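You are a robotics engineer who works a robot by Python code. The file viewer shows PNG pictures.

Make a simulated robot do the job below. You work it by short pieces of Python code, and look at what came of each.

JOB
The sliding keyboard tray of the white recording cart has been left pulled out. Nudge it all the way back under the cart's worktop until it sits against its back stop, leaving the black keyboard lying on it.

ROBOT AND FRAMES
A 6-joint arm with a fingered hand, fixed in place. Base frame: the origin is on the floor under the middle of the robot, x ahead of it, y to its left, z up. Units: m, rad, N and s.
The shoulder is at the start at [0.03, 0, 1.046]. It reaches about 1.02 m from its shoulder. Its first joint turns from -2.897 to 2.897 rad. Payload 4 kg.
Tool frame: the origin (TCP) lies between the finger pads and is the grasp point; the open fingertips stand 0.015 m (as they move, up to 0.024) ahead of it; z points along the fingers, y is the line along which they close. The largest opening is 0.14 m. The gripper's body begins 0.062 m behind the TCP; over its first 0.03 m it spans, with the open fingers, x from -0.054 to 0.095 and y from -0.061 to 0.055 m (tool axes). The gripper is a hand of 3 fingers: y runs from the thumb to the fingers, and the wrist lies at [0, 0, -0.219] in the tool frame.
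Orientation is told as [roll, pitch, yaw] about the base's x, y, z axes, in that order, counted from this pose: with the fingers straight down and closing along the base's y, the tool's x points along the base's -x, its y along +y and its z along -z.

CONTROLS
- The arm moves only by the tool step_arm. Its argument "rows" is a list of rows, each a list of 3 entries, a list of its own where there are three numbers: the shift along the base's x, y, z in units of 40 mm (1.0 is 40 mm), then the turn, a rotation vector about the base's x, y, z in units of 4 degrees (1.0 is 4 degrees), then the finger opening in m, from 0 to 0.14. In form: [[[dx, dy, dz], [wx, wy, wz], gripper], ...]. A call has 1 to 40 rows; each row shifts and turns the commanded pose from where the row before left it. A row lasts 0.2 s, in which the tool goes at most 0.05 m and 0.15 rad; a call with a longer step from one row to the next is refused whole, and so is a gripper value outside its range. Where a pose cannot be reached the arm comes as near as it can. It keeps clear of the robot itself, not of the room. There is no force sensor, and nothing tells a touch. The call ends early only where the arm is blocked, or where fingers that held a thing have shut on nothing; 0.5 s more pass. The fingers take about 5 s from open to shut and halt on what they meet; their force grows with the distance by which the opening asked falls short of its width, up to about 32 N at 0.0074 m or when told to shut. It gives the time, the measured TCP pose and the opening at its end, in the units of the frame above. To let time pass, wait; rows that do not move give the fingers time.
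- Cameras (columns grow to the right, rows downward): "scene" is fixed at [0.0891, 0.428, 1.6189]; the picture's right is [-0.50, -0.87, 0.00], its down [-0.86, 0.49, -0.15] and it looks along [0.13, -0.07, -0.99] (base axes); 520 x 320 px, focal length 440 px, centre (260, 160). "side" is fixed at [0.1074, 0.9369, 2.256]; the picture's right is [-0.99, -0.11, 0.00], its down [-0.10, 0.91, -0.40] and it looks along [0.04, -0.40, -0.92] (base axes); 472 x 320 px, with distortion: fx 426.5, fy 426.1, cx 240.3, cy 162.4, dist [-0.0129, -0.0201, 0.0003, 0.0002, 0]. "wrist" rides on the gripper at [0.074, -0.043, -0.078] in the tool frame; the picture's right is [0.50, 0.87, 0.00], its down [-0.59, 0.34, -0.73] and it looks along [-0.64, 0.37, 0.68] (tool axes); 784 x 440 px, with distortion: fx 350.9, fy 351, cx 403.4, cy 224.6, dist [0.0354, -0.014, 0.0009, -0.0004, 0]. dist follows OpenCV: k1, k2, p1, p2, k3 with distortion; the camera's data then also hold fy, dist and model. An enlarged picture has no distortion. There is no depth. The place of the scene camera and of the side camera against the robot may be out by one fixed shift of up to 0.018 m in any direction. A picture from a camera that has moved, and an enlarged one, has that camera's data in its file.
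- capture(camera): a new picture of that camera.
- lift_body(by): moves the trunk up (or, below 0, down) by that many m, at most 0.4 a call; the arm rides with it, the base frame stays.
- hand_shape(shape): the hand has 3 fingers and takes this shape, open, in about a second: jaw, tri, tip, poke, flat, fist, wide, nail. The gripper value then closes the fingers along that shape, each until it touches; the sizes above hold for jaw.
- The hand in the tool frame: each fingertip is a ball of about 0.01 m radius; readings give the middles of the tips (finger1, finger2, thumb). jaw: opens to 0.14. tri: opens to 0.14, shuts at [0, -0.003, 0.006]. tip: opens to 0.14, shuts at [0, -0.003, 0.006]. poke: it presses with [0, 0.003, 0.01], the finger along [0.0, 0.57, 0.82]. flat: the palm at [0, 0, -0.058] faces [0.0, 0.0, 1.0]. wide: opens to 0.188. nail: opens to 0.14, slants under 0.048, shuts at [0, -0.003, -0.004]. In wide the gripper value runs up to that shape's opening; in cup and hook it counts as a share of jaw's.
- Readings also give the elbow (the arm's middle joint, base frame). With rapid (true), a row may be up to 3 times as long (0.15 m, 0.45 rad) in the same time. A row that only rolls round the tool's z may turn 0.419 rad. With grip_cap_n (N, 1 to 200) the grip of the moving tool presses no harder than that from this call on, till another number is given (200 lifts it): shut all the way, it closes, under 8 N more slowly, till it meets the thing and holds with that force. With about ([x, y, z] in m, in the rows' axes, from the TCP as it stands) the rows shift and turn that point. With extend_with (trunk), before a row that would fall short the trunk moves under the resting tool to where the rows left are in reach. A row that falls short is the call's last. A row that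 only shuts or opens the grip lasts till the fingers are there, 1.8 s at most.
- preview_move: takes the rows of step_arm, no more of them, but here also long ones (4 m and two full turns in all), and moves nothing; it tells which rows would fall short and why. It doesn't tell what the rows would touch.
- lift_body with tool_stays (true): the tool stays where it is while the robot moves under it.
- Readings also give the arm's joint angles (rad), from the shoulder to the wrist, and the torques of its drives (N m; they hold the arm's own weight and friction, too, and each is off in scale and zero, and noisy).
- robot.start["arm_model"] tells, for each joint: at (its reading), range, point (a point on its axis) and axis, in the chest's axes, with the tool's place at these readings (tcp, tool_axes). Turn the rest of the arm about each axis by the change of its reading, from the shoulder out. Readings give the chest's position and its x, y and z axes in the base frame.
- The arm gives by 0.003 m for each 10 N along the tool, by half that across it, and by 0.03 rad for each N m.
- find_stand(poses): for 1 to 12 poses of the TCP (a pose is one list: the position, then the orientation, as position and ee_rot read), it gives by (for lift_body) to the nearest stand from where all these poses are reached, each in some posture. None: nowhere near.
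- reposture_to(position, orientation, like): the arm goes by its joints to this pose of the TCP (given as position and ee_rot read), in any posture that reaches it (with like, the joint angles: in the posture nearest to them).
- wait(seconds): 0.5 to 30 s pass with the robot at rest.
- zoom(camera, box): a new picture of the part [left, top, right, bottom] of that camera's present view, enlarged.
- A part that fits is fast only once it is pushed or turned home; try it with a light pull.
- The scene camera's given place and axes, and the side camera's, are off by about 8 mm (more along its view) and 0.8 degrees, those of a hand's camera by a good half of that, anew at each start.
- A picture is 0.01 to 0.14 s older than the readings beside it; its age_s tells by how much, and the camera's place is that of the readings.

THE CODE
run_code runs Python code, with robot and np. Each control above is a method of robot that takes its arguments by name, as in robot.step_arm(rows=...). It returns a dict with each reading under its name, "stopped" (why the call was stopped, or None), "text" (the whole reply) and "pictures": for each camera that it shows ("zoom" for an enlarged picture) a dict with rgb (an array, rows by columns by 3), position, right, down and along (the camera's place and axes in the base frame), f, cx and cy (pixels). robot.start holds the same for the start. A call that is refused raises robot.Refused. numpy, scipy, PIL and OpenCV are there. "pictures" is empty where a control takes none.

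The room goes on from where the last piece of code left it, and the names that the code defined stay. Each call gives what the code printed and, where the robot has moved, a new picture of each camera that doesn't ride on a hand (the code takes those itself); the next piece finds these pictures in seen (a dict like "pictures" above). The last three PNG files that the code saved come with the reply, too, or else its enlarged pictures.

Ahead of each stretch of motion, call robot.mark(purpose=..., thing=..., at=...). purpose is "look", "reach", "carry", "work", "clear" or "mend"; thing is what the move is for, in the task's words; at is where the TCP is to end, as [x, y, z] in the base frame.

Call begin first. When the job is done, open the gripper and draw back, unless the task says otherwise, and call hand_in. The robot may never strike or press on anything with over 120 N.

Request:
begin()

```text
The code runs in /workdir/runs/start0.
time_s: 0.0
position: [0.2113, 0.4032, 1.0252]
ee_rot: [0.0, 0.001, 0.001]
width: 0.14
shape: jaw
fingertips: [[0.0698, 0.04, 0.006], [-0.0699, 0.0396, 0.006], [0.0001, -0.0808, 0.0066]]
joint angles: [-1.148, 0.131, 0.0, 2.073, 0.0, 1.571, -0.422]
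joint torques: [0.13, -17.48, -0.01, -13.69, 0.27, -0.06, -0.38]
elbow: [0.0494, 0.0425, 1.405]
trunk travel left (down, up): [-0.046, 0.544]
chest position: [0.0001, -0.0003, 1.0471]
chest axes: [[1.0, 0.0, -0.0001], [0.0, 1.0, -0.0002], [0.0001, 0.0002, 1.0]]
at 0 s; pictures: scene, side
```

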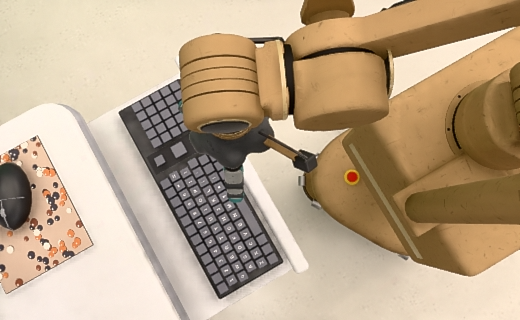

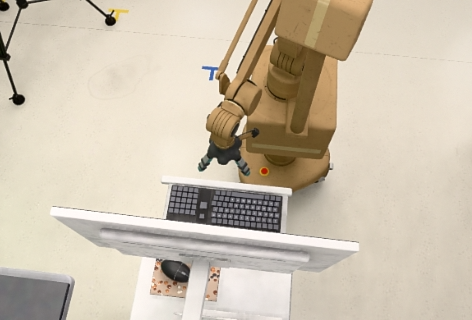

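```python
from PIL import Image
import cv2, pickle
print(robot.start.keys())
print(robot.start['arm_model'])
for k,p in robot.start['pictures'].items():
    print(k,{a:b for a,b in p.items() if a!='rgb'})
w=robot.capture(camera='wrist')
pw0=w['pictures']['wrist']
print({a:b for a,b in pw0.items() if a!='rgb'})
Image.fromarray(pw0['rgb']).resize((1568,880),Image.LANCZOS).save('w0.png')
Image.fromarray(robot.start['pictures']['scene']['rgb']).resize((1560,960),Image.LANCZOS).save('sc0.png')
Image.fromarray(robot.start['pictures']['side']['rgb']).resize((1416,960),Image.LANCZOS).save('si0.png')
```

```text
dict_keys(['stopped', 'text', 'time_s', 'position', 'ee_rot', 'width', 'shape', 'fingertips', 'joint angles', 'joint torques', 'elbow', 'trunk travel left (down, up)', 'chest position', 'chest axes', 'pictures', 'arm_model'])
{'at': [-1.14843, 0.13038, 0.0, 2.07415, 0.0, 1.5708, -0.42237], 'range': [[-2.86234, 2.86234], [-0.90757, 1.46608], [0.0, 0.0], [0.48869, 2.9147], [-2.86234, 2.86234], [-2.00713, 2.00713], [-3.00197, 3.00197]], 'point': [[0.0299, -0.0002, -0.1654], [0.0299, -0.0002, 0.0002], [0.0357, 0.0127, 0.1085], [0.0493, 0.0429, 0.3612], [0.17, 0.3114, 0.1992], [0.211, 0.4026, 0.1992], [0.211, 0.4026, 0.1342]], 'axis': [[0.0001, 0.0002, -1.0], [0.0, 0.0, 0.0], [0.0, 0.0, 0.0], [0.0, 0.0, 0.0], [0.4099, 0.9121, 0.0002], [-0.9121, 0.4099, -0.0001], [0.0002, 0.0001, -1.0]], 'slides': [False, False, False, False, False, False, False], 'tcp': [0.211, 0.4027, -0.0199], 'tool_axes': [[-1.0, 0.0, -0.0002], [0.0, 1.0, 0.0001], [0.0002, 0.0001, -1.0]]}
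scene {'position': array([0.0891, 0.428 , 1.6189]), 'right': array([-0.4996, -0.8662,  0.    ]), 'down': array([-0.8568,  0.4942, -0.1472]), 'along': array([ 0.1275, -0.0735, -0.9891]), 'f': 439.6, 'cx': 260.0, 'cy': 160.0, 'age_s': 0.035}
wrist {'position': array([0.137 , 0.3592, 1.104 ]), 'right': array([-4.995e-01,  8.663e-01, -3.000e-04]), 'down': array([0.5883, 0.3396, 0.7338]), 'along': array([ 0.6359,  0.3664, -0.6793]), 'f': 350.9, 'cx': 403.4, 'cy': 224.6, 'fy': 351.0, 'dist': array([ 0.0354, -0.014 ,  0.0009, -0.0004,  0.    ]), 'model': 'radial', 'age_s': 0.041}
side {'position': array([0.1074, 0.9369, 2.256 ]), 'right': array([-0.9944, -0.1054,  0.    ]), 'down': array([-0.0966,  0.9117, -0.3993]), 'along': array([ 0.0421, -0.3971, -0.9168]), 'f': 426.5, 'cx': 240.3, 'cy': 162.4, 'fy': 426.1, 'dist': array([-0.0129, -0.0201,  0.0003,  0.0002,  0.    ]), 'model': 'radial', 'age_s': 0.091}
{'position': array([0.137 , 0.3592, 1.104 ]), 'right': array([-4.995e-01,  8.663e-01, -3.000e-04]), 'down': array([0.5883, 0.3396, 0.7338]), 'along': array([ 0.6359,  0.3664, -0.6793]), 'f': 350.9, 'cx': 403.4, 'cy': 224.6, 'fy': 351.0, 'dist': array([ 0.0354, -0.014 ,  0.0009, -0.0004,  0.    ]), 'model': 'radial', 'age_s': 0.041}
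at 0 s; pictures: w0.png, sc0.png, si0.png
```

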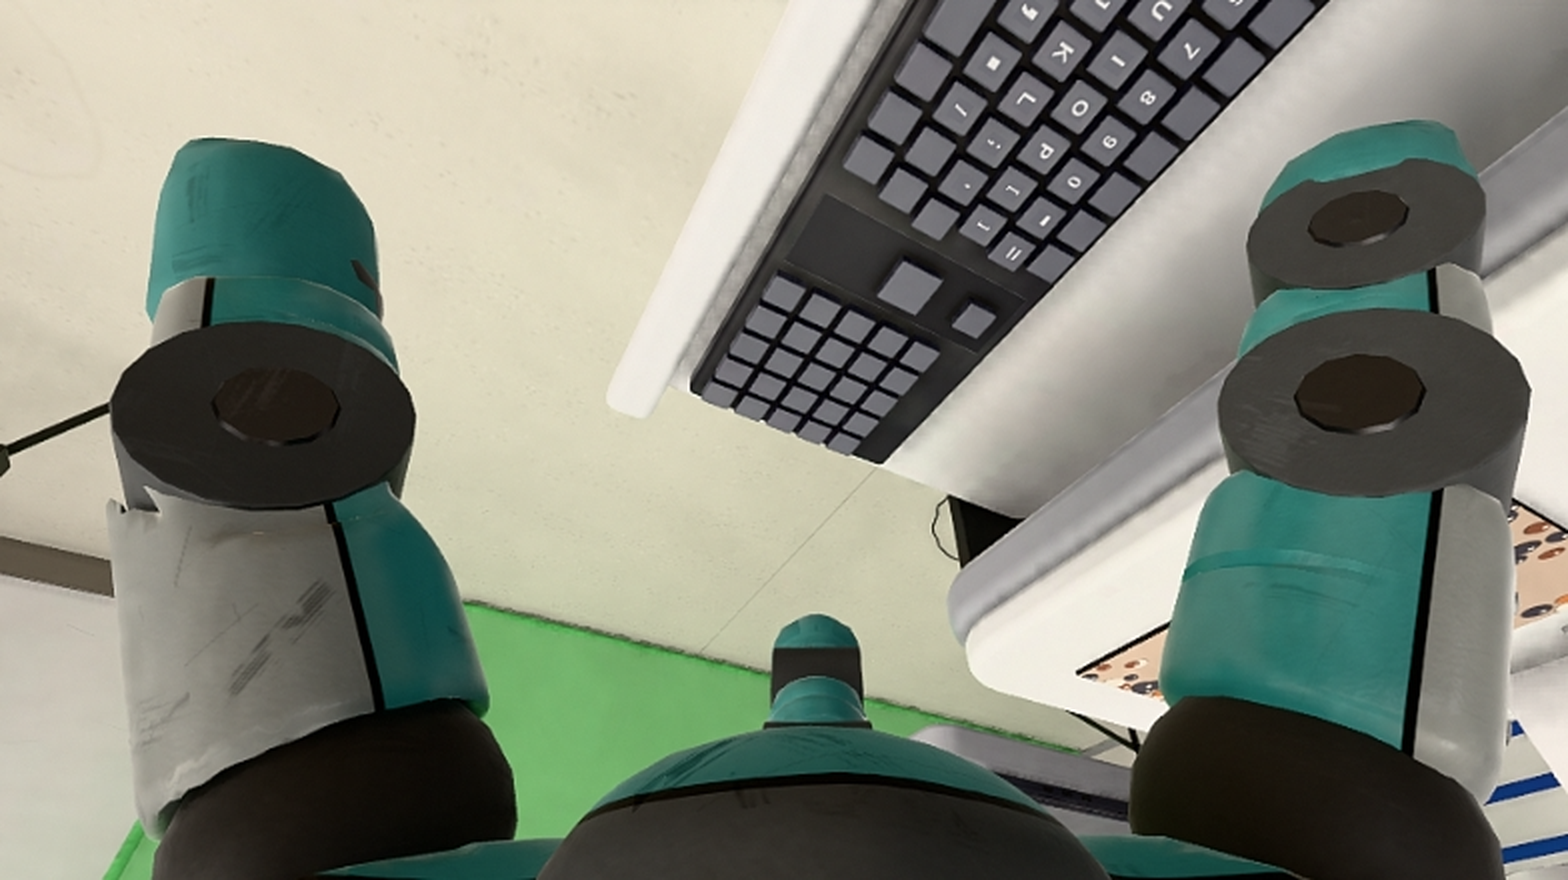

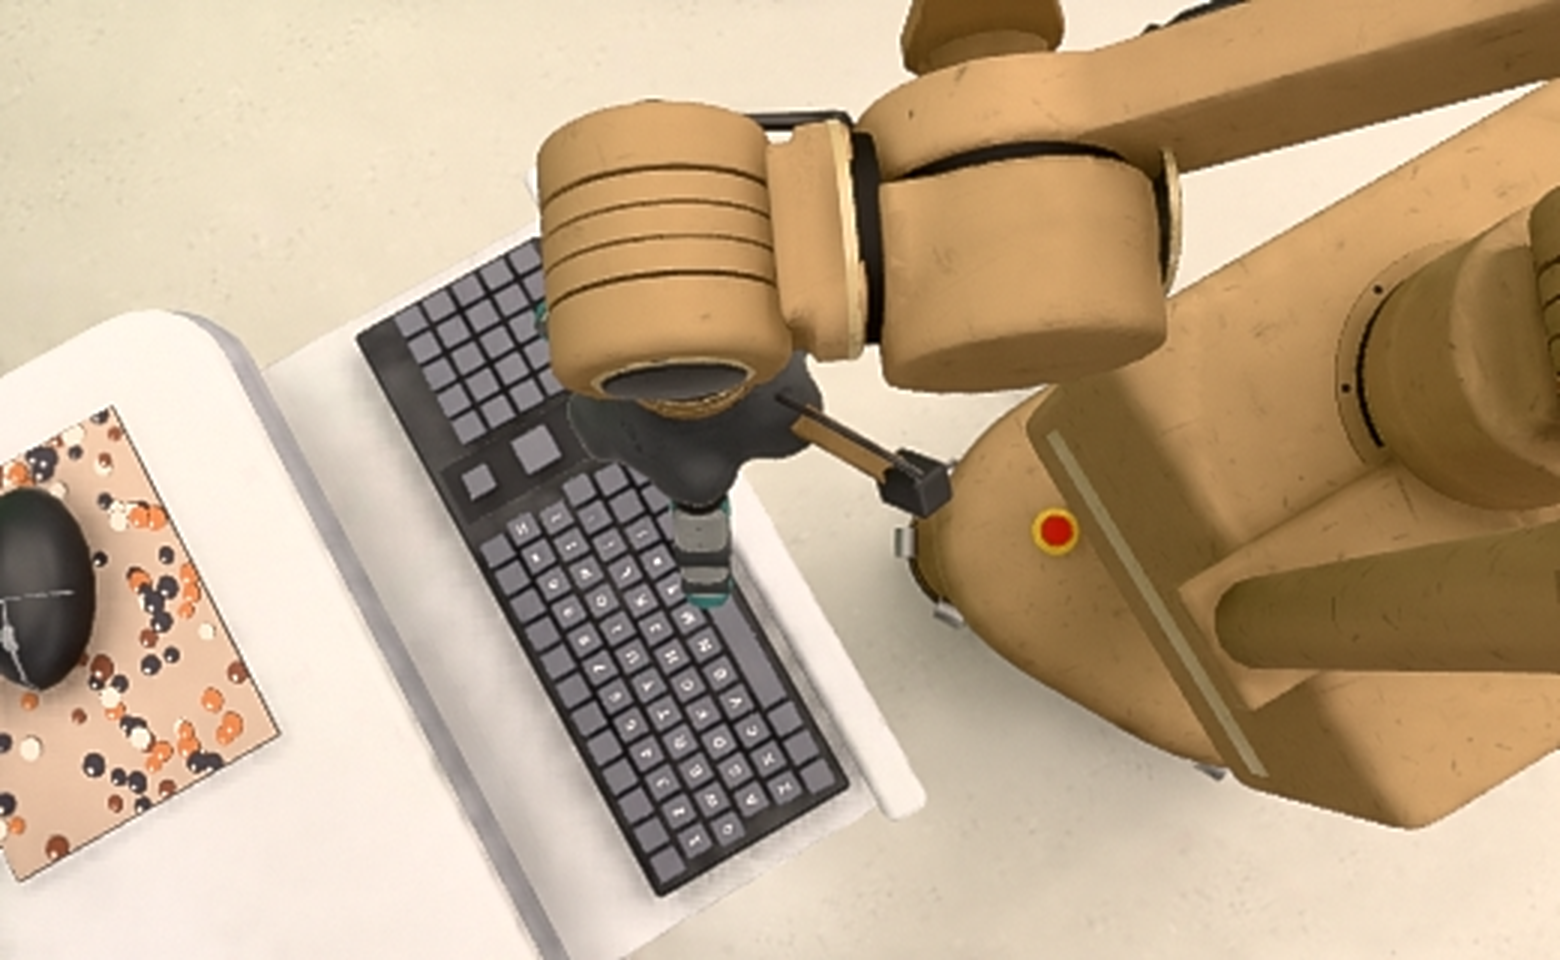

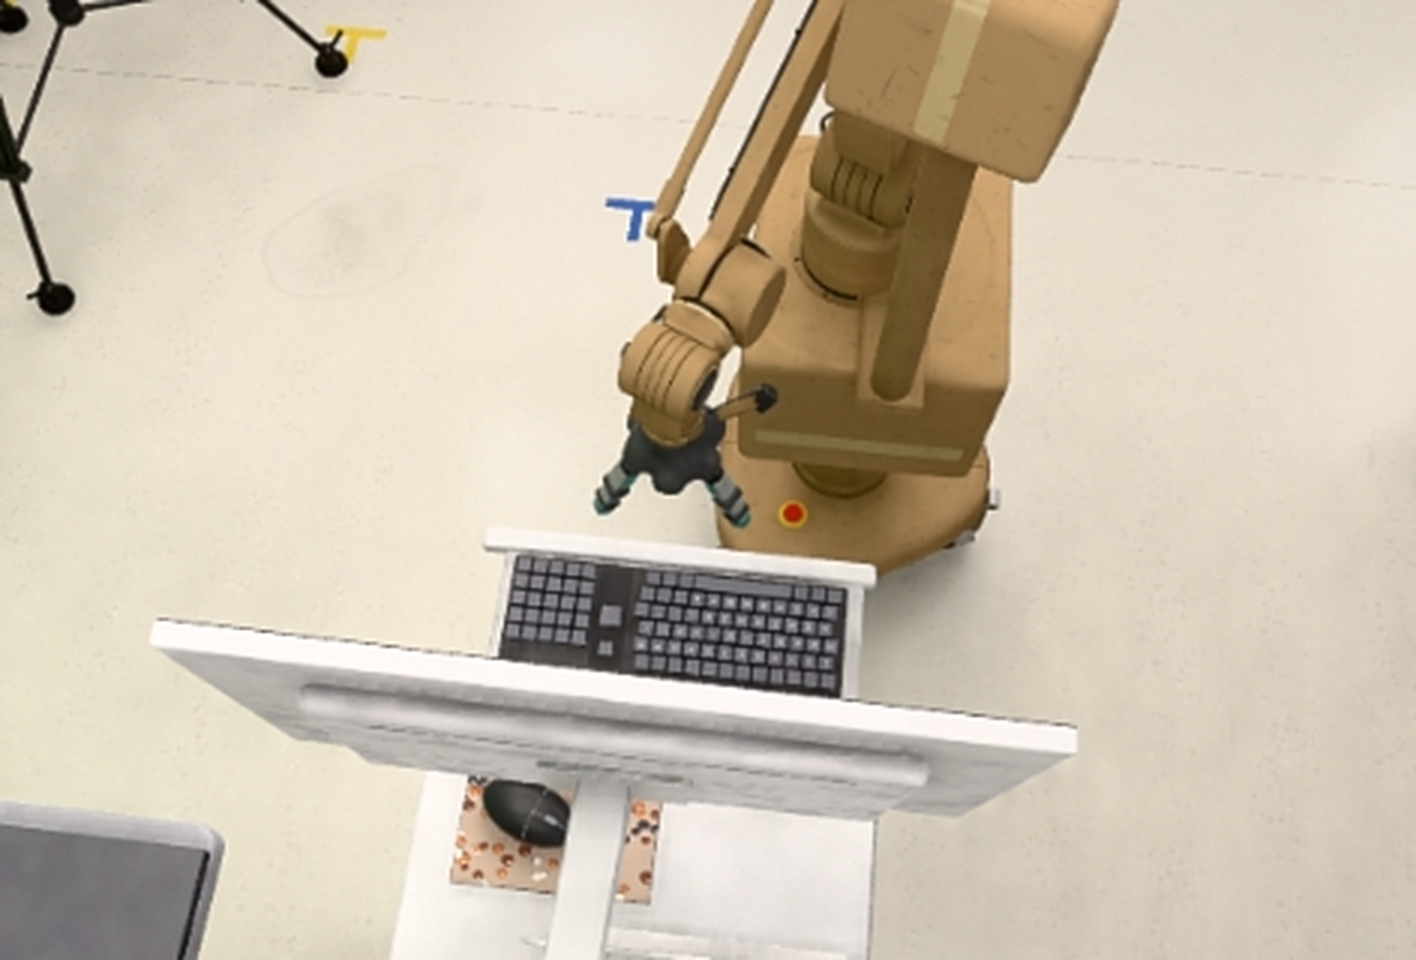

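```python
Z={}
def zm(name,cam,box):
    r=robot.zoom(camera=cam,box=box)
    p=r['pictures']['zoom']; Z[name]=p
    print(name,p['rgb'].shape,{a:b for a,b in p.items() if a!='rgb'})
    Image.fromarray(p['rgb']).save(name+'.png')
    return p
zm('siL','side',[145,160,225,230])
zm('siR','side',[235,170,315,240])
zm('scR','scene',[200,220,330,320])
```

```text
siL (319, 472, 3) {'position': array([0.1074, 0.9369, 2.256 ]), 'right': array([-0.9944, -0.1054,  0.    ]), 'down': array([-0.0966,  0.9117, -0.3993]), 'along': array([ 0.0421, -0.3971, -0.9168]), 'f': 1940.5, 'cx': 487.8, 'cy': 10.7, 'age_s': 0.091}
siR (319, 472, 3) {'position': array([0.1074, 0.9369, 2.256 ]), 'right': array([-0.9944, -0.1054,  0.    ]), 'down': array([-0.0966,  0.9117, -0.3993]), 'along': array([ 0.0421, -0.3971, -0.9168]), 'f': 1938.2, 'cx': 78.0, 'cy': -34.5, 'age_s': 0.091}
scR (320, 520, 3) {'position': array([0.0891, 0.428 , 1.6189]), 'right': array([-0.4996, -0.8662,  0.    ]), 'down': array([-0.8568,  0.4942, -0.1472]), 'along': array([ 0.1275, -0.0735, -0.9891]), 'f': 1406.7, 'cx': 244.0, 'cy': -192.0, 'age_s': 0.035}
at 0 s; pictures: siL.png, siR.png, scR.png
```

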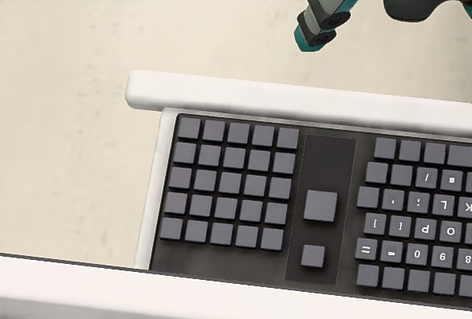

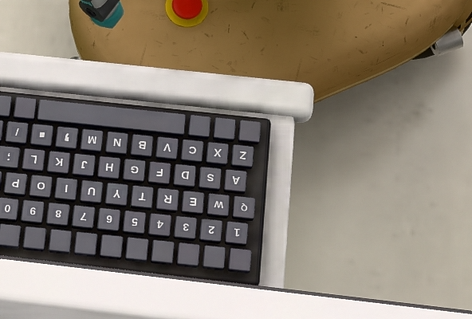

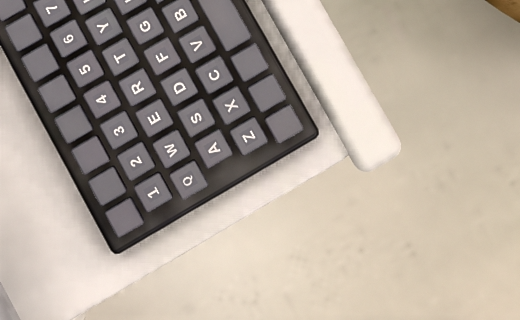

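```python
def up(name,k=3):
    p=Z[name]; h,w=p['rgb'].shape[:2]
    Image.fromarray(p['rgb']).resize((int(w*k),int(h*k)),Image.LANCZOS).save(name+'.png')
zm('scM','scene',[70,70,265,190]);up('scM')
zm('wA','wrist',[280,60,580,250]);up('wA',2)
zm('wB','wrist',[400,180,700,380]);up('wB',2)
```

```text
scM (320, 520, 3) {'position': array([0.0891, 0.428 , 1.6189]), 'right': array([-0.4996, -0.8662,  0.    ]), 'down': array([-0.8568,  0.4942, -0.1472]), 'along': array([ 0.1275, -0.0735, -0.9891]), 'f': 1172.3, 'cx': 506.7, 'cy': 240.0, 'age_s': 0.035}
wA (443, 784, 3) {'position': array([0.137 , 0.3592, 1.104 ]), 'right': array([-4.995e-01,  8.663e-01, -3.000e-04]), 'down': array([0.5883, 0.3396, 0.7338]), 'along': array([ 0.6359,  0.3664, -0.6793]), 'f': 823.4, 'cx': 330.5, 'cy': 383.9, 'age_s': 0.041}
wB (443, 784, 3) {'position': array([0.137 , 0.3592, 1.104 ]), 'right': array([-4.995e-01,  8.663e-01, -3.000e-04]), 'down': array([0.5883, 0.3396, 0.7338]), 'along': array([ 0.6359,  0.3664, -0.6793]), 'f': 782.7, 'cx': 70.4, 'cy': 99.3, 'age_s': 0.041}
at 0 s; pictures: scM.png, wA.png, wB.png
```

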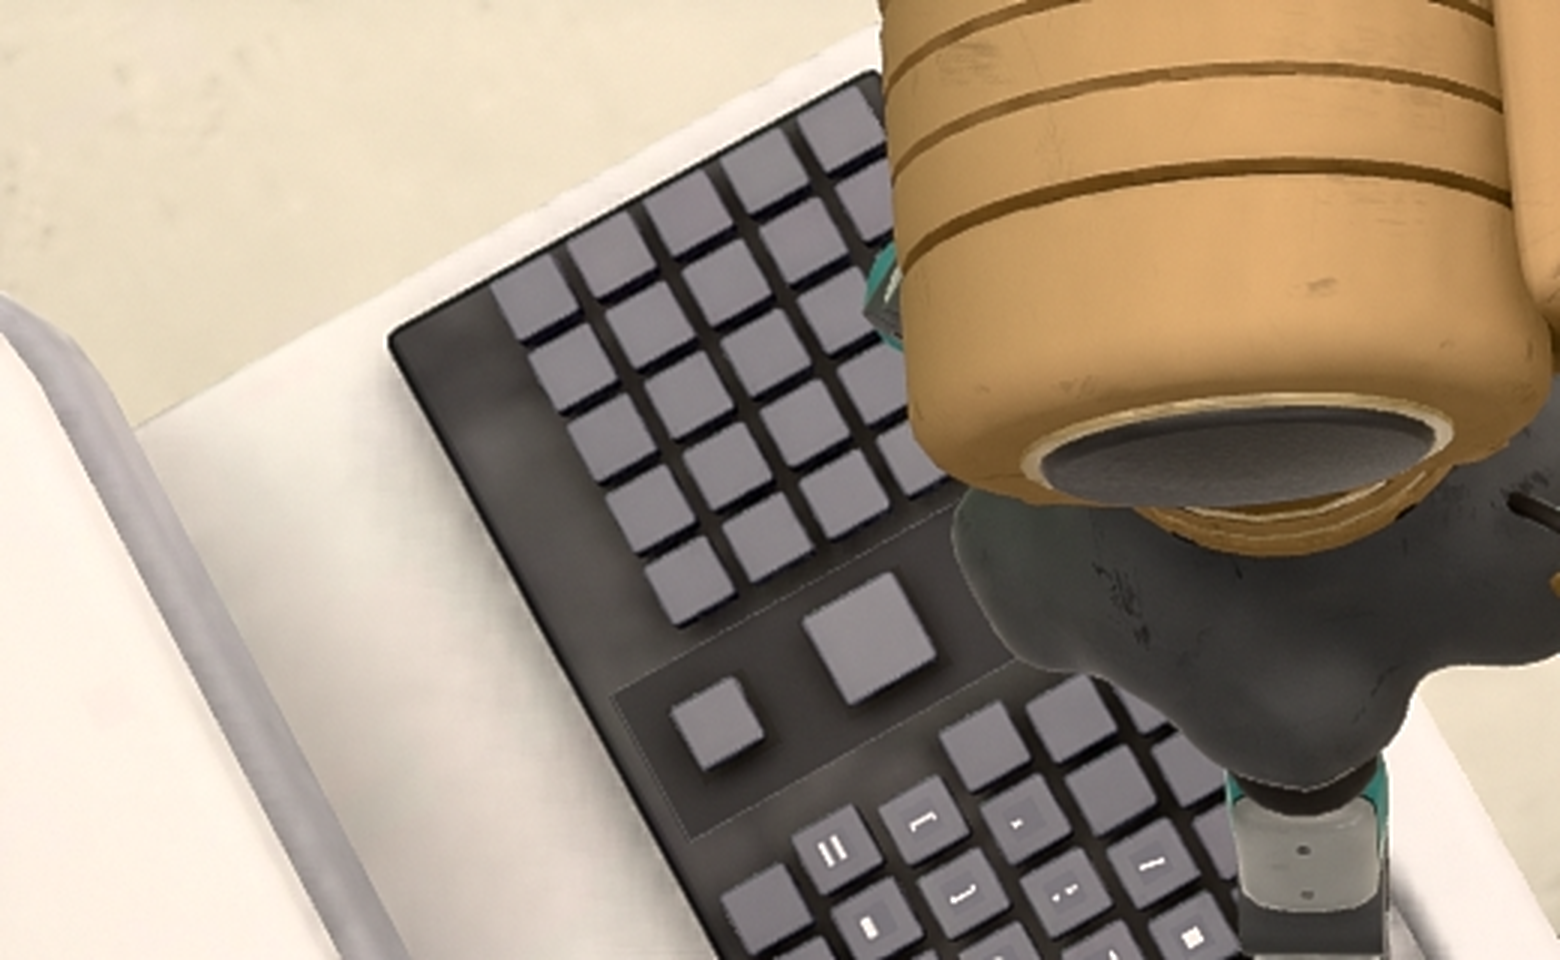

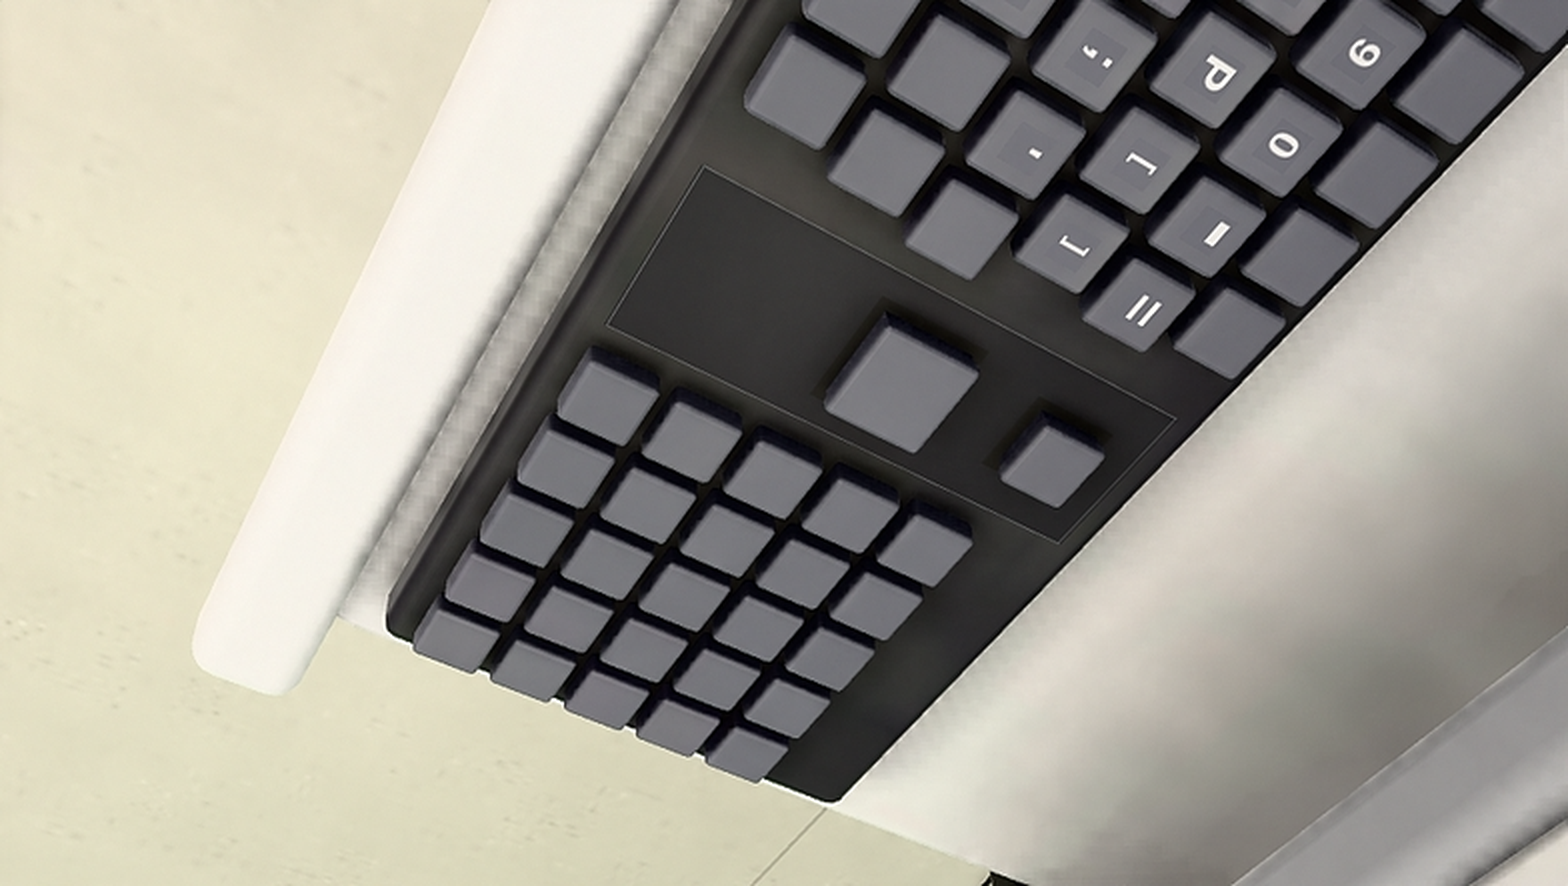

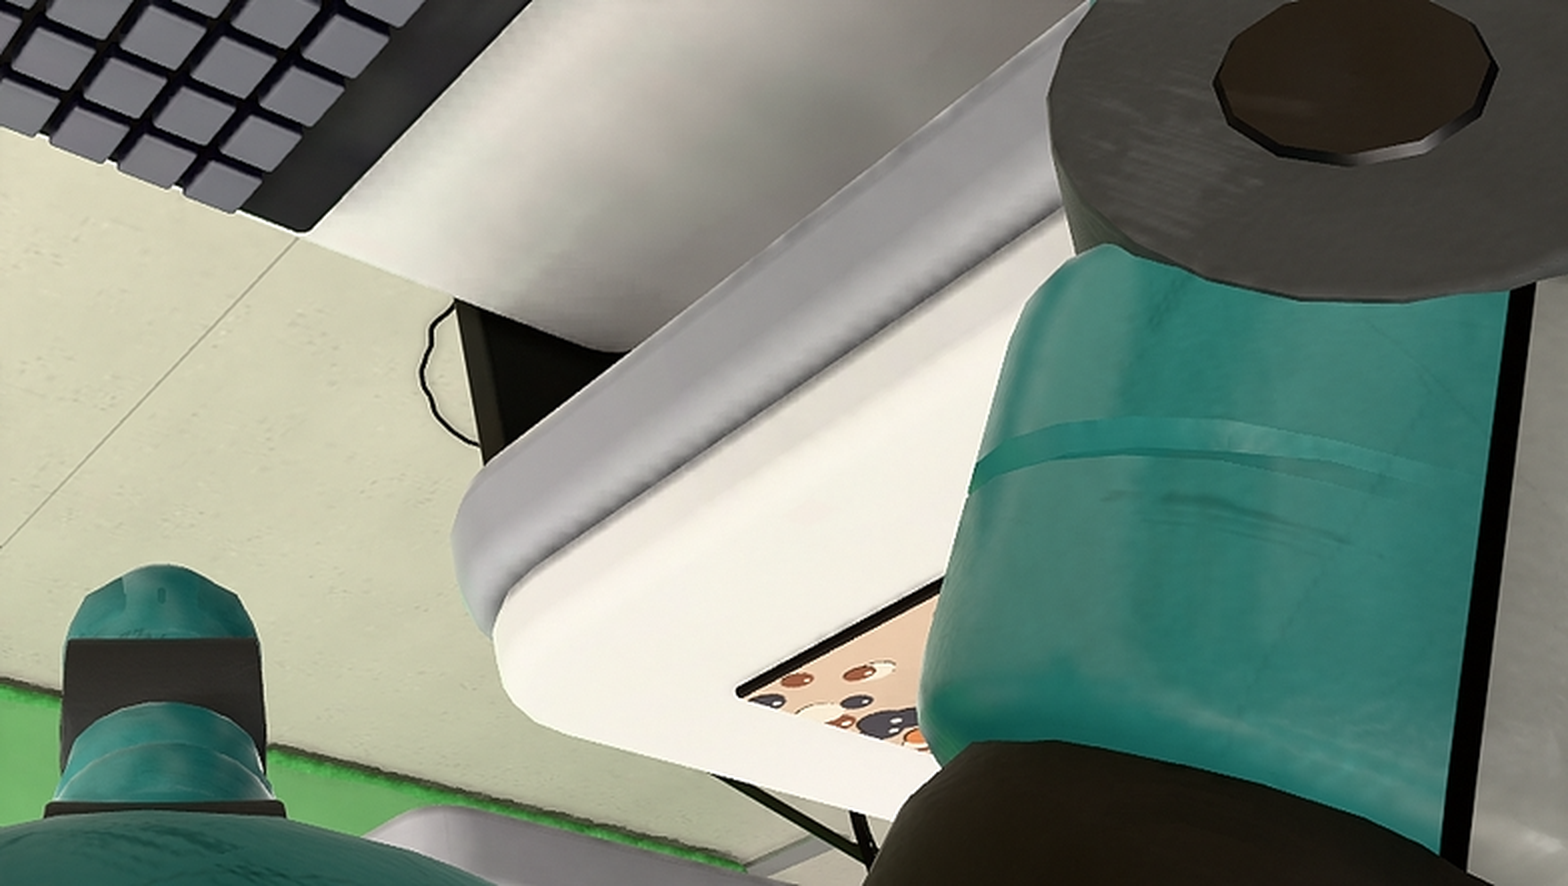

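```python
S0=robot.start['pictures']
def ray(p,u,v,k=1):
    u=(u+0.5)/k-0.5 if k!=1 else u; v=(v+0.5)/k-0.5 if k!=1 else v
    fx=p['f'];fy=p.get('fy',fx)
    if p.get('dist') is not None:
        K=np.array([[fx,0,p['cx']],[0,fy,p['cy']],[0,0,1.]])
        x,y=cv2.undistortPoints(np.array([[[u,v]]],float),K,np.array(p['dist']))[0,0]
    else: x=(u-p['cx'])/fx;y=(v-p['cy'])/fy
    d=np.array(p['along'])+x*np.array(p['right'])+y*np.array(p['down'])
    return np.array(p['position'],float),d/np.linalg.norm(d)
def tri(*rs):
    A=np.zeros((3,3));b=np.zeros(3)
    for o,d in rs:
        M=np.eye(3)-np.outer(d,d);A+=M;b+=M@o
    x=np.linalg.solve(A,b)
    return x.round(4),[round(float(np.linalg.norm(np.cross(x-o,d))),4) for o,d in rs]
def onz(r,z):
    o,d=r;return (o+d*(z-o[2])/d[2]).round(4)
def proj(p,X):
    q=np.array(X)-p['position'];x=q@p['right']/(q@p['along']);y=q@p['down']/(q@p['along'])
    if p.get('dist') is not None:
        k1,k2,p1,p2,k3=p['dist'];r=x*x+y*y;s=1+k1*r+k2*r*r
        x,y=x*s+2*p1*x*y+p2*(r+2*x*x),y*s+p1*(r+2*y*y)+2*p2*x*y
    return np.array([p['cx']+p['f']*x,p['cy']+p.get('fy',p['f'])*y])
pts={
'big':[ray(Z['scM'],869,637,3),ray(Z['wA'],901,388,2),ray(Z['siL'],319.5,205)],
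'small':[ray(Z['scM'],717,723,3),ray(Z['wA'],1052,464,2),ray(Z['siL'],313,255)],
'eq':[ray(Z['scM'],833,851,3),ray(Z['wA'],1143,311,2),ray(Z['siL'],366,250)],
'np_back_in':[ray(Z['scM'],689,579,3),ray(Z['wA'],925,550,2),ray(Z['siL'],272,238)],
'np_back_out':[ray(Z['scM'],534,296,3),ray(Z['wA'],747,755,2),ray(Z['siL'],171,228)],
'Q':[ray(Z['scR'],188,181),ray(Z['siR'],243,207.5)],
'Zk':[ray(Z['scR'],249,137),ray(Z['siR'],242.5,156)],
'pad':[ray(S0['scene'],113,406,3),ray(Z['wB'],743,697,2)],
'lipL':[ray(Z['wA'],240,680,2),ray(Z['siL'],129,85)],
'lipR':[ray(Z['scR'],382,160),ray(Z['siR'],311,98)],
}
for k,v in pts.items():
    print(k,tri(*v))
    if len(v)==3: print('    sc-w',tri(v[0],v[1]),'sc-si',tri(v[0],v[2]),'w-si',tri(v[1],v[2]))
# fingertips check
tcp=np.array(robot.start['position'])
for t in robot.start['fingertips']:
    X=tcp+np.array([-t[0],t[1],-t[2]])
    print(X,proj(S0['scene'],X)*3,proj(S0['side'],X)*3,proj(pw0,X)*2)
X=pw0['position'];print(proj(S0['scene'],X)*3,proj(S0['side'],X)*3)
```

```text
big (array([0.2822, 0.4926, 0.8236]), [0.0039, 0.0052, 0.0029])
    sc-w (array([0.2778, 0.4902, 0.8317]), [0.004, 0.004]) sc-si (array([0.2861, 0.4895, 0.8128]), [0.0003, 0.0003]) w-si (array([0.2817, 0.4947, 0.824 ]), [0.0037, 0.0037])
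small (array([0.282 , 0.532 , 0.8225]), [0.0038, 0.0049, 0.0026])
    sc-w (array([0.2781, 0.5292, 0.8297]), [0.0037, 0.0037]) sc-si (array([0.2857, 0.5297, 0.8127]), [0.0, 0.0]) w-si (array([0.2814, 0.534 , 0.8228]), [0.0033, 0.0033])
eq (array([0.243 , 0.5232, 0.8237]), [0.0039, 0.0036, 0.0022])
    sc-w (array([0.2393, 0.519 , 0.8343]), [0.0026, 0.0026]) sc-si (array([0.2462, 0.5209, 0.8108]), [0.0002, 0.0002]) w-si (array([0.2427, 0.5254, 0.8239]), [0.0021, 0.0021])
np_back_in (array([0.3148, 0.5224, 0.8223]), [0.0043, 0.0058, 0.0029])
    sc-w (array([0.3104, 0.52  , 0.829 ]), [0.0045, 0.0045]) sc-si (array([0.3192, 0.5195, 0.8121]), [0.0001, 0.0001]) w-si (array([0.3141, 0.5246, 0.8227]), [0.004, 0.004])
np_back_out (array([0.3929, 0.5232, 0.8205]), [0.005, 0.0074, 0.0036])
    sc-w (array([0.388 , 0.5218, 0.8254]), [0.0059, 0.0059]) sc-si (array([0.3983, 0.5194, 0.8106]), [0.0002, 0.0002]) w-si (array([0.3921, 0.5258, 0.8212]), [0.0052, 0.0052])
Q (array([0.0261, 0.5002, 0.8116]), [0.0003, 0.0003])
Zk (array([0.0297, 0.4588, 0.8113]), [0.0005, 0.0005])
pad (array([0.384 , 0.6663, 0.9336]), [0.0056, 0.0056])
lipL (array([0.4502, 0.408 , 0.8024]), [0.0062, 0.0062])
lipR (array([-0.0212,  0.3999,  0.7962]), [0.0013, 0.0013])
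[0.1415 0.4432 1.0192] [693.33521088 592.09702873] [738.32100481 526.04178434] [1358.38067626  206.70525361]
[0.2812 0.4428 1.0192] [547.2989002  332.41067393] [605.39879836 512.61838559] [808.42180064 648.86339057]
[0.2112 0.3224 1.0186] [845.1177478  333.73697227] [685.32719726 416.79347164] [269.94726867 204.17635958]
[870.37019066 481.90451908] [752.17555093 418.11090352]
at 0 s; pictures: none, as the robot has not moved
```

```python
zm('wL','wrist',[270,160,400,233]);up('wL',2)
zm('siL2','side',[140,160,218,213]);up('siL2',3)
zm('siR2','side',[250,170,328,223]);up('siR2',3)
for z in (0.79,0.80):
    print(z,'tray side edge',onz(ray(Z['wB'],456,298,2),z),onz(ray(Z['wB'],620,351,2),z),onz(ray(Z['wA'],340,618,2),z),onz(ray(Z['scM'],135,428,3),z))
print('floor',onz(ray(Z['wB'],456,298,2),0),onz(ray(Z['wB'],483,465,2),0))
```

```text
wL (443, 784, 3) {'position': array([0.137 , 0.3592, 1.104 ]), 'right': array([-4.995e-01,  8.663e-01, -3.000e-04]), 'down': array([0.5883, 0.3396, 0.7338]), 'along': array([ 0.6359,  0.3664, -0.6793]), 'f': 2128.4, 'cx': 804.6, 'cy': 391.8, 'age_s': 0.041}
siL2 (319, 472, 3) {'position': array([0.1074, 0.9369, 2.256 ]), 'right': array([-0.9944, -0.1054,  0.    ]), 'down': array([-0.0966,  0.9117, -0.3993]), 'along': array([ 0.0421, -0.3971, -0.9168]), 'f': 2563.2, 'cx': 604.5, 'cy': 14.2, 'age_s': 0.091}
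siR2 (319, 472, 3) {'position': array([0.1074, 0.9369, 2.256 ]), 'right': array([-0.9944, -0.1054,  0.    ]), 'down': array([-0.0966,  0.9117, -0.3993]), 'along': array([ 0.0421, -0.3971, -0.9168]), 'f': 2559.2, 'cx': -56.6, 'cy': -45.5, 'age_s': 0.091}
0.79 tray side edge [0.4211 0.638  0.79  ] [0.4159 0.7022 0.79  ] [0.423  0.4292 0.79  ] [0.4249 0.6204 0.79  ]
0.8 tray side edge [0.412  0.6291 0.8   ] [0.407  0.6912 0.8   ] [0.4139 0.4269 0.8   ] [0.4209 0.6181 0.8   ]
floor [1.1357 1.3394 0.    ] [1.3844 1.5795 0.    ]
at 0 s; pictures: wL.png, siL2.png, siR2.png
```

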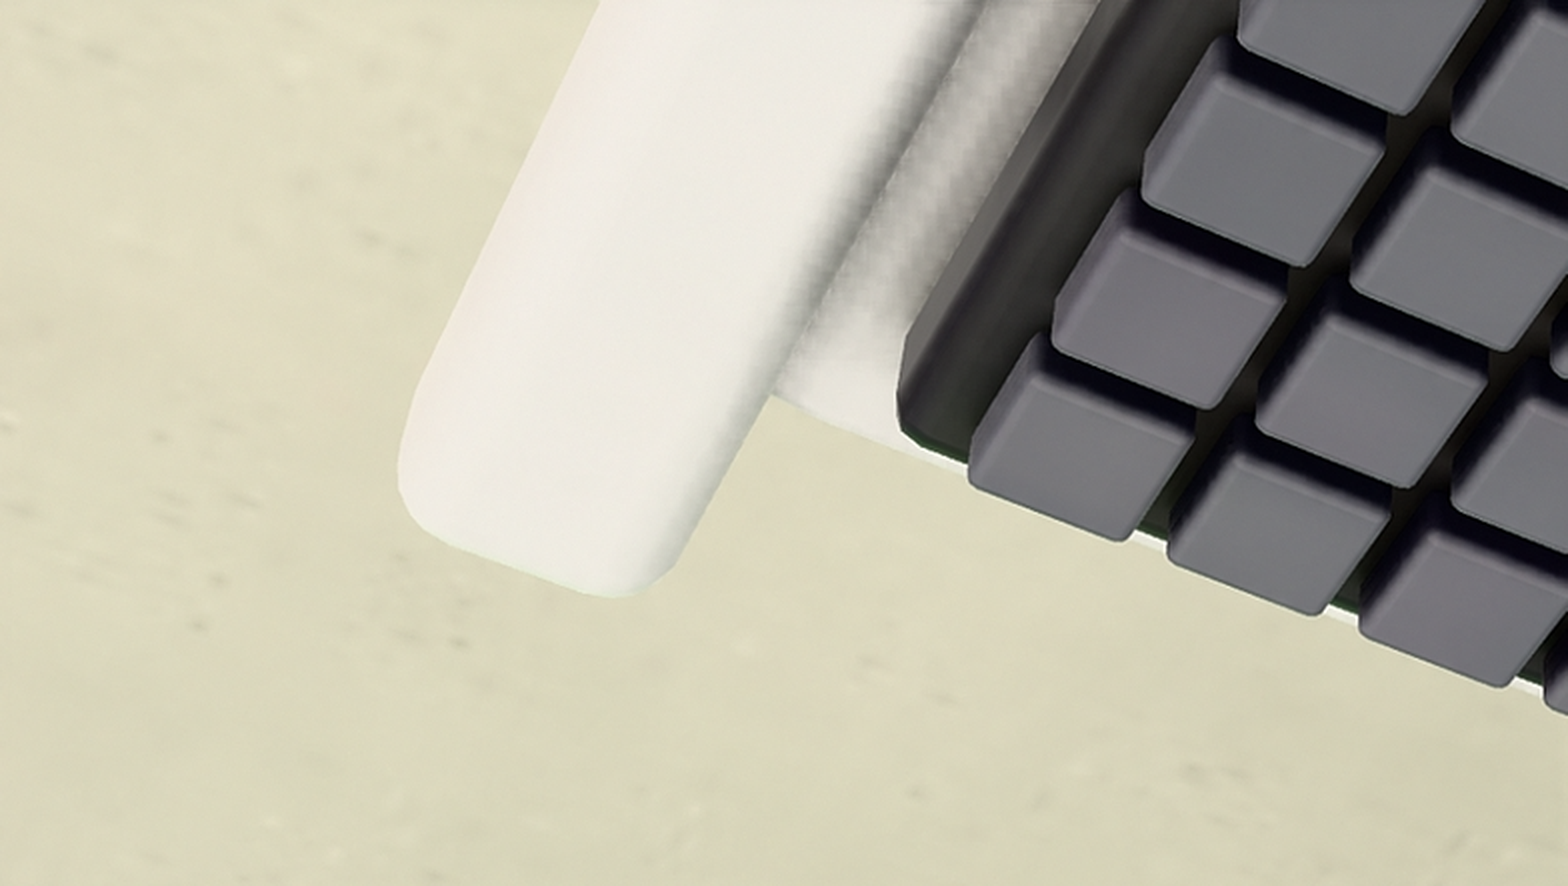

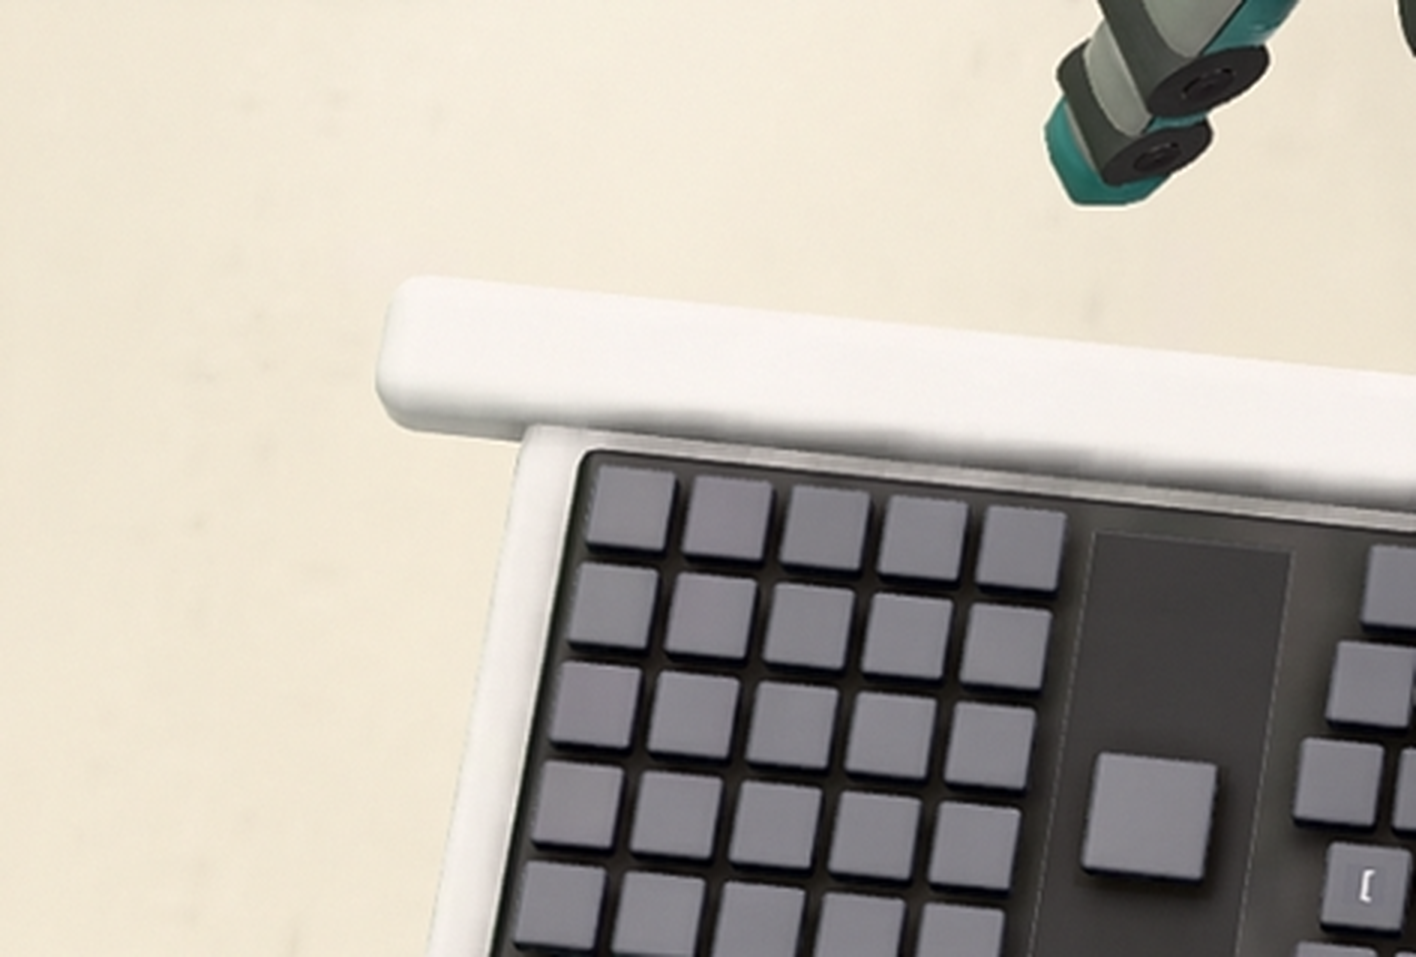

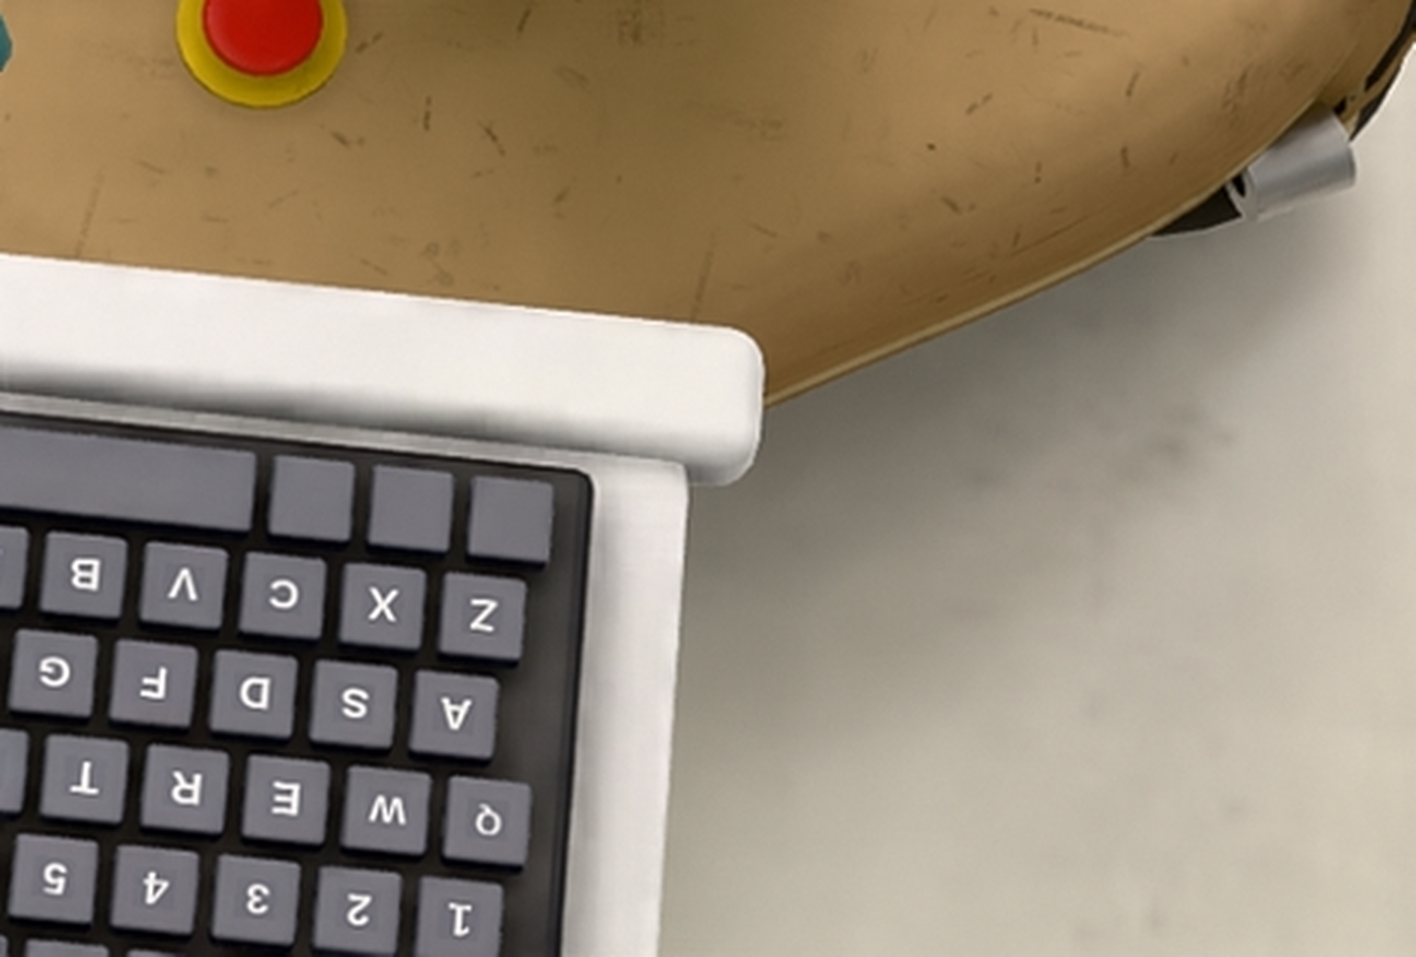

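```python
from scipy.spatial.transform import Rotation as Rot
for z in (0.795,0.81):
    print(z,'lip front (wrist)',onz(ray(pw0,789,0,2),z),onz(ray(Z['wA'],490,0,2),z),onz(ray(Z['wA'],200,620,2),z),' scene',onz(ray(Z['scR'],318,0),z),onz(ray(Z['scR'],399,142),z))
for z in (0.89,0.91):
    print(z,'worktop front scene',onz(ray(Z['scM'],135,428,3),z),onz(ray(Z['scM'],410,958,3),z),onz(ray(S0['scene'],568,958,3),z))
def ony(r,y):
    o,d=r;return (o+d*(y-o[1])/d[1]).round(4)
print('worktop lower edge',ony(ray(Z['wB'],1085,3,2),0.60),ony(ray(Z['wB'],630,352,2),0.60))
def mkrows(P,Rs,g):
    rows=[]
    for i in range(1,len(P)):
        w=np.degrees((Rs[i]*Rs[i-1].inv()).as_rotvec())/4
        rows.append([list(map(float,(P[i]-P[i-1])/0.04)),list(map(float,w)),float(g)])
    return rows
for th in (45,55,65):
    r=robot.preview_move(rows=[[[0.1,-1.45,-5.5],[th/4,0,0],0.14],[[0,8,0],[0,0,0],0.14]])
    print(th,r['text'])
```

```text
0.795 lip front (wrist) [0.2114 0.394  0.795 ] [0.2621 0.3948 0.795 ] [0.4367 0.3978 0.795 ]  scene [0.0763 0.3859 0.795 ] [-0.0163  0.3865  0.795 ]
0.81 lip front (wrist) [0.2078 0.3923 0.81  ] [0.256  0.3931 0.81  ] [0.4222 0.3959 0.81  ]  scene [0.0765 0.3866 0.81  ] [-0.0144  0.3872  0.81  ]
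0.89 worktop front scene [0.3844 0.5972 0.89  ] [0.2552 0.5983 0.89  ] [0.018  0.5994 0.89  ]
0.91 worktop front scene [0.3763 0.5925 0.91  ] [0.2506 0.5937 0.91  ] [0.0199 0.5947 0.91  ]
worktop lower edge [0.2113 0.6    0.8845] [0.3301 0.6    0.8856]
45 would fall short: row 1, 2 (row 1: joint 3 at its end (1 is at the shoulder); short by 0.069 m and 0.244 rad; another posture of the arm reaches the last pose; with extend_with the robot looks for a place from which the rows are in reach)
fingertips at the last pose, as now bent (base frame): [[0.145, 0.697, 0.83], [0.285, 0.697, 0.83], [0.215, 0.613, 0.745]]
55 would fall short: row 1, 2 (row 1: joint 3 at its end (1 is at the shoulder); short by 0.081 m and 0.349 rad; another posture of the arm reaches the last pose; with extend_with the robot looks for a place from which the rows are in reach)
fingertips at the last pose, as now bent (base frame): [[0.145, 0.693, 0.835], [0.285, 0.693, 0.835], [0.215, 0.624, 0.737]]
65 would fall short: row 1, 2 (row 1: joint 3 at its end (1 is at the shoulder); short by 0.091 m and 0.436 rad; another posture of the arm reaches the last pose; with extend_with the robot looks for a place from which the rows are in reach)
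fingertips at the last pose, as now bent (base frame): [[0.145, 0.687, 0.84], [0.285, 0.687, 0.84], [0.215, 0.636, 0.731]]
at 0 s; pictures: scene, side
```

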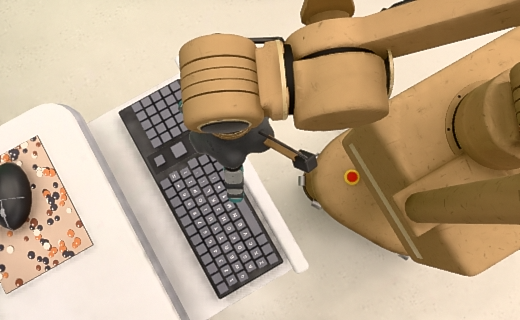

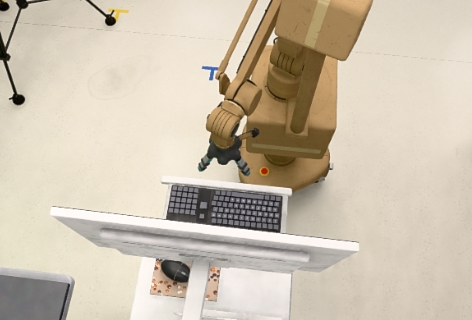

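```python
robot.mark(purpose='reach',thing='front lip of the keyboard tray',at=[0.22,0.36,0.81])
r=robot.hand_shape(shape='poke');print(r['text'])
r=robot.lift_body(by=-0.045);print(r['text'])
last=r
w=robot.capture(camera='wrist');pw1=w['pictures']['wrist']
Image.fromarray(pw1['rgb']).resize((1568,880),Image.LANCZOS).save('w1.png')
p0=np.array(r['position'])
for y,ths in ((0.35,(10,15,20,25)),(0.45,(30,35,40)),(0.55,(45,50,55)),(0.6,(55,60,65)),(0.65,(65,70,75))):
    for th in ths:
        d=(np.array([0.22,y,0.805])-p0)/0.04
        t=robot.preview_move(rows=[[list(d),[th/4,0,0],0.14]])['text']
        print(y,th,t.split('\n')[0][:130])
```

```text
time_s: 1.6
position: [0.2113, 0.4033, 1.0252]
ee_rot: [0.0, 0.001, 0.001]
width: 0.0
shape: poke
fingertips: [[0.0296, 0.0163, -0.0163], [-0.0293, 0.0162, -0.0152], [0.0009, -0.0026, 0.0001]]
joint angles: [-1.148, 0.131, 0.0, 2.073, 0.0, 1.571, -0.422]
joint torques: [0.06, -17.66, 0.0, -13.5, 0.3, -0.08, -0.37]
elbow: [0.0494, 0.0425, 1.405]
trunk travel left (down, up): [-0.046, 0.544]
chest position: [0.0001, -0.0003, 1.0471]
chest axes: [[1.0, 0.0, -0.0001], [0.0, 1.0, -0.0002], [0.0001, 0.0002, 1.0]]
time_s: 2.8
position: [0.2104, 0.4022, 0.9804]
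ee_rot: [0.0, 0.001, 0.001]
width: 0.0
shape: poke
fingertips: [[0.0307, 0.0187, -0.0179], [-0.0296, 0.0188, -0.0183], [-0.0003, -0.0034, 0.0007]]
joint angles: [-1.148, 0.129, 0.0, 2.072, 0.0, 1.571, -0.422]
joint torques: [0.0, -17.05, -0.05, -13.34, 0.29, -0.13, -0.37]
elbow: [0.0472, 0.0443, 1.3637]
trunk travel left (down, up): [-0.001, 0.589]
chest position: [0.0018, 0.0002, 1.0012]
chest axes: [[1.0, 0.0, -0.0001], [0.0, 1.0, -0.0002], [0.0001, 0.0002, 1.0]]
0.35 10 every row is in reach
0.35 15 every row is in reach
0.35 20 every row is in reach
0.35 25 would fall short: row 1 (row 1: joint 3 at its end (1 is at the shoulder); short by 0.003 m and 0.0 rad; no clear posture reaches 
0.45 30 every row is in reach
0.45 35 every row is in reach
0.45 40 would fall short: row 1 (row 1: joint 3 at its end (1 is at the shoulder); short by 0.008 m and 0.035 rad; no clear posture reache
0.55 45 would fall short: row 1 (row 1: the arm would meet the robot's body; short by 0.096 m and 0.332 rad; another posture of the arm re
0.55 50 would fall short: row 1 (row 1: the arm would meet the robot's body; short by 0.094 m and 0.367 rad; another posture of the arm re
0.55 55 would fall short: row 1 (row 1: the arm would meet the robot's body; short by 0.093 m and 0.401 rad; no clear posture reaches the 
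0.6 55 would fall short: row 1 (row 1: the arm would meet the robot's body; short by 0.125 m and 0.454 rad; another posture of the arm re
0.6 60 would fall short: row 1 (row 1: the arm would meet the robot's body; short by 0.124 m and 0.489 rad; another posture of the arm re
0.6 65 would fall short: row 1 (row 1: the arm would meet the robot's body; short by 0.124 m and 0.524 rad; no clear posture reaches the 
0.65 65 would fall short: row 1 (row 1: the arm would meet the robot's body; short by 0.159 m and 0.593 rad; another posture of the arm re
0.65 70 would fall short: row 1 (row 1: the arm would meet the robot's body; short by 0.158 m and 0.628 rad; another posture of the arm re
0.65 75 would fall short: row 1 (row 1: the arm would meet the robot's body; short by 0.159 m and 0.681 rad; no clear posture reaches the
at 3 s; pictures: scene, side, w1.png
```

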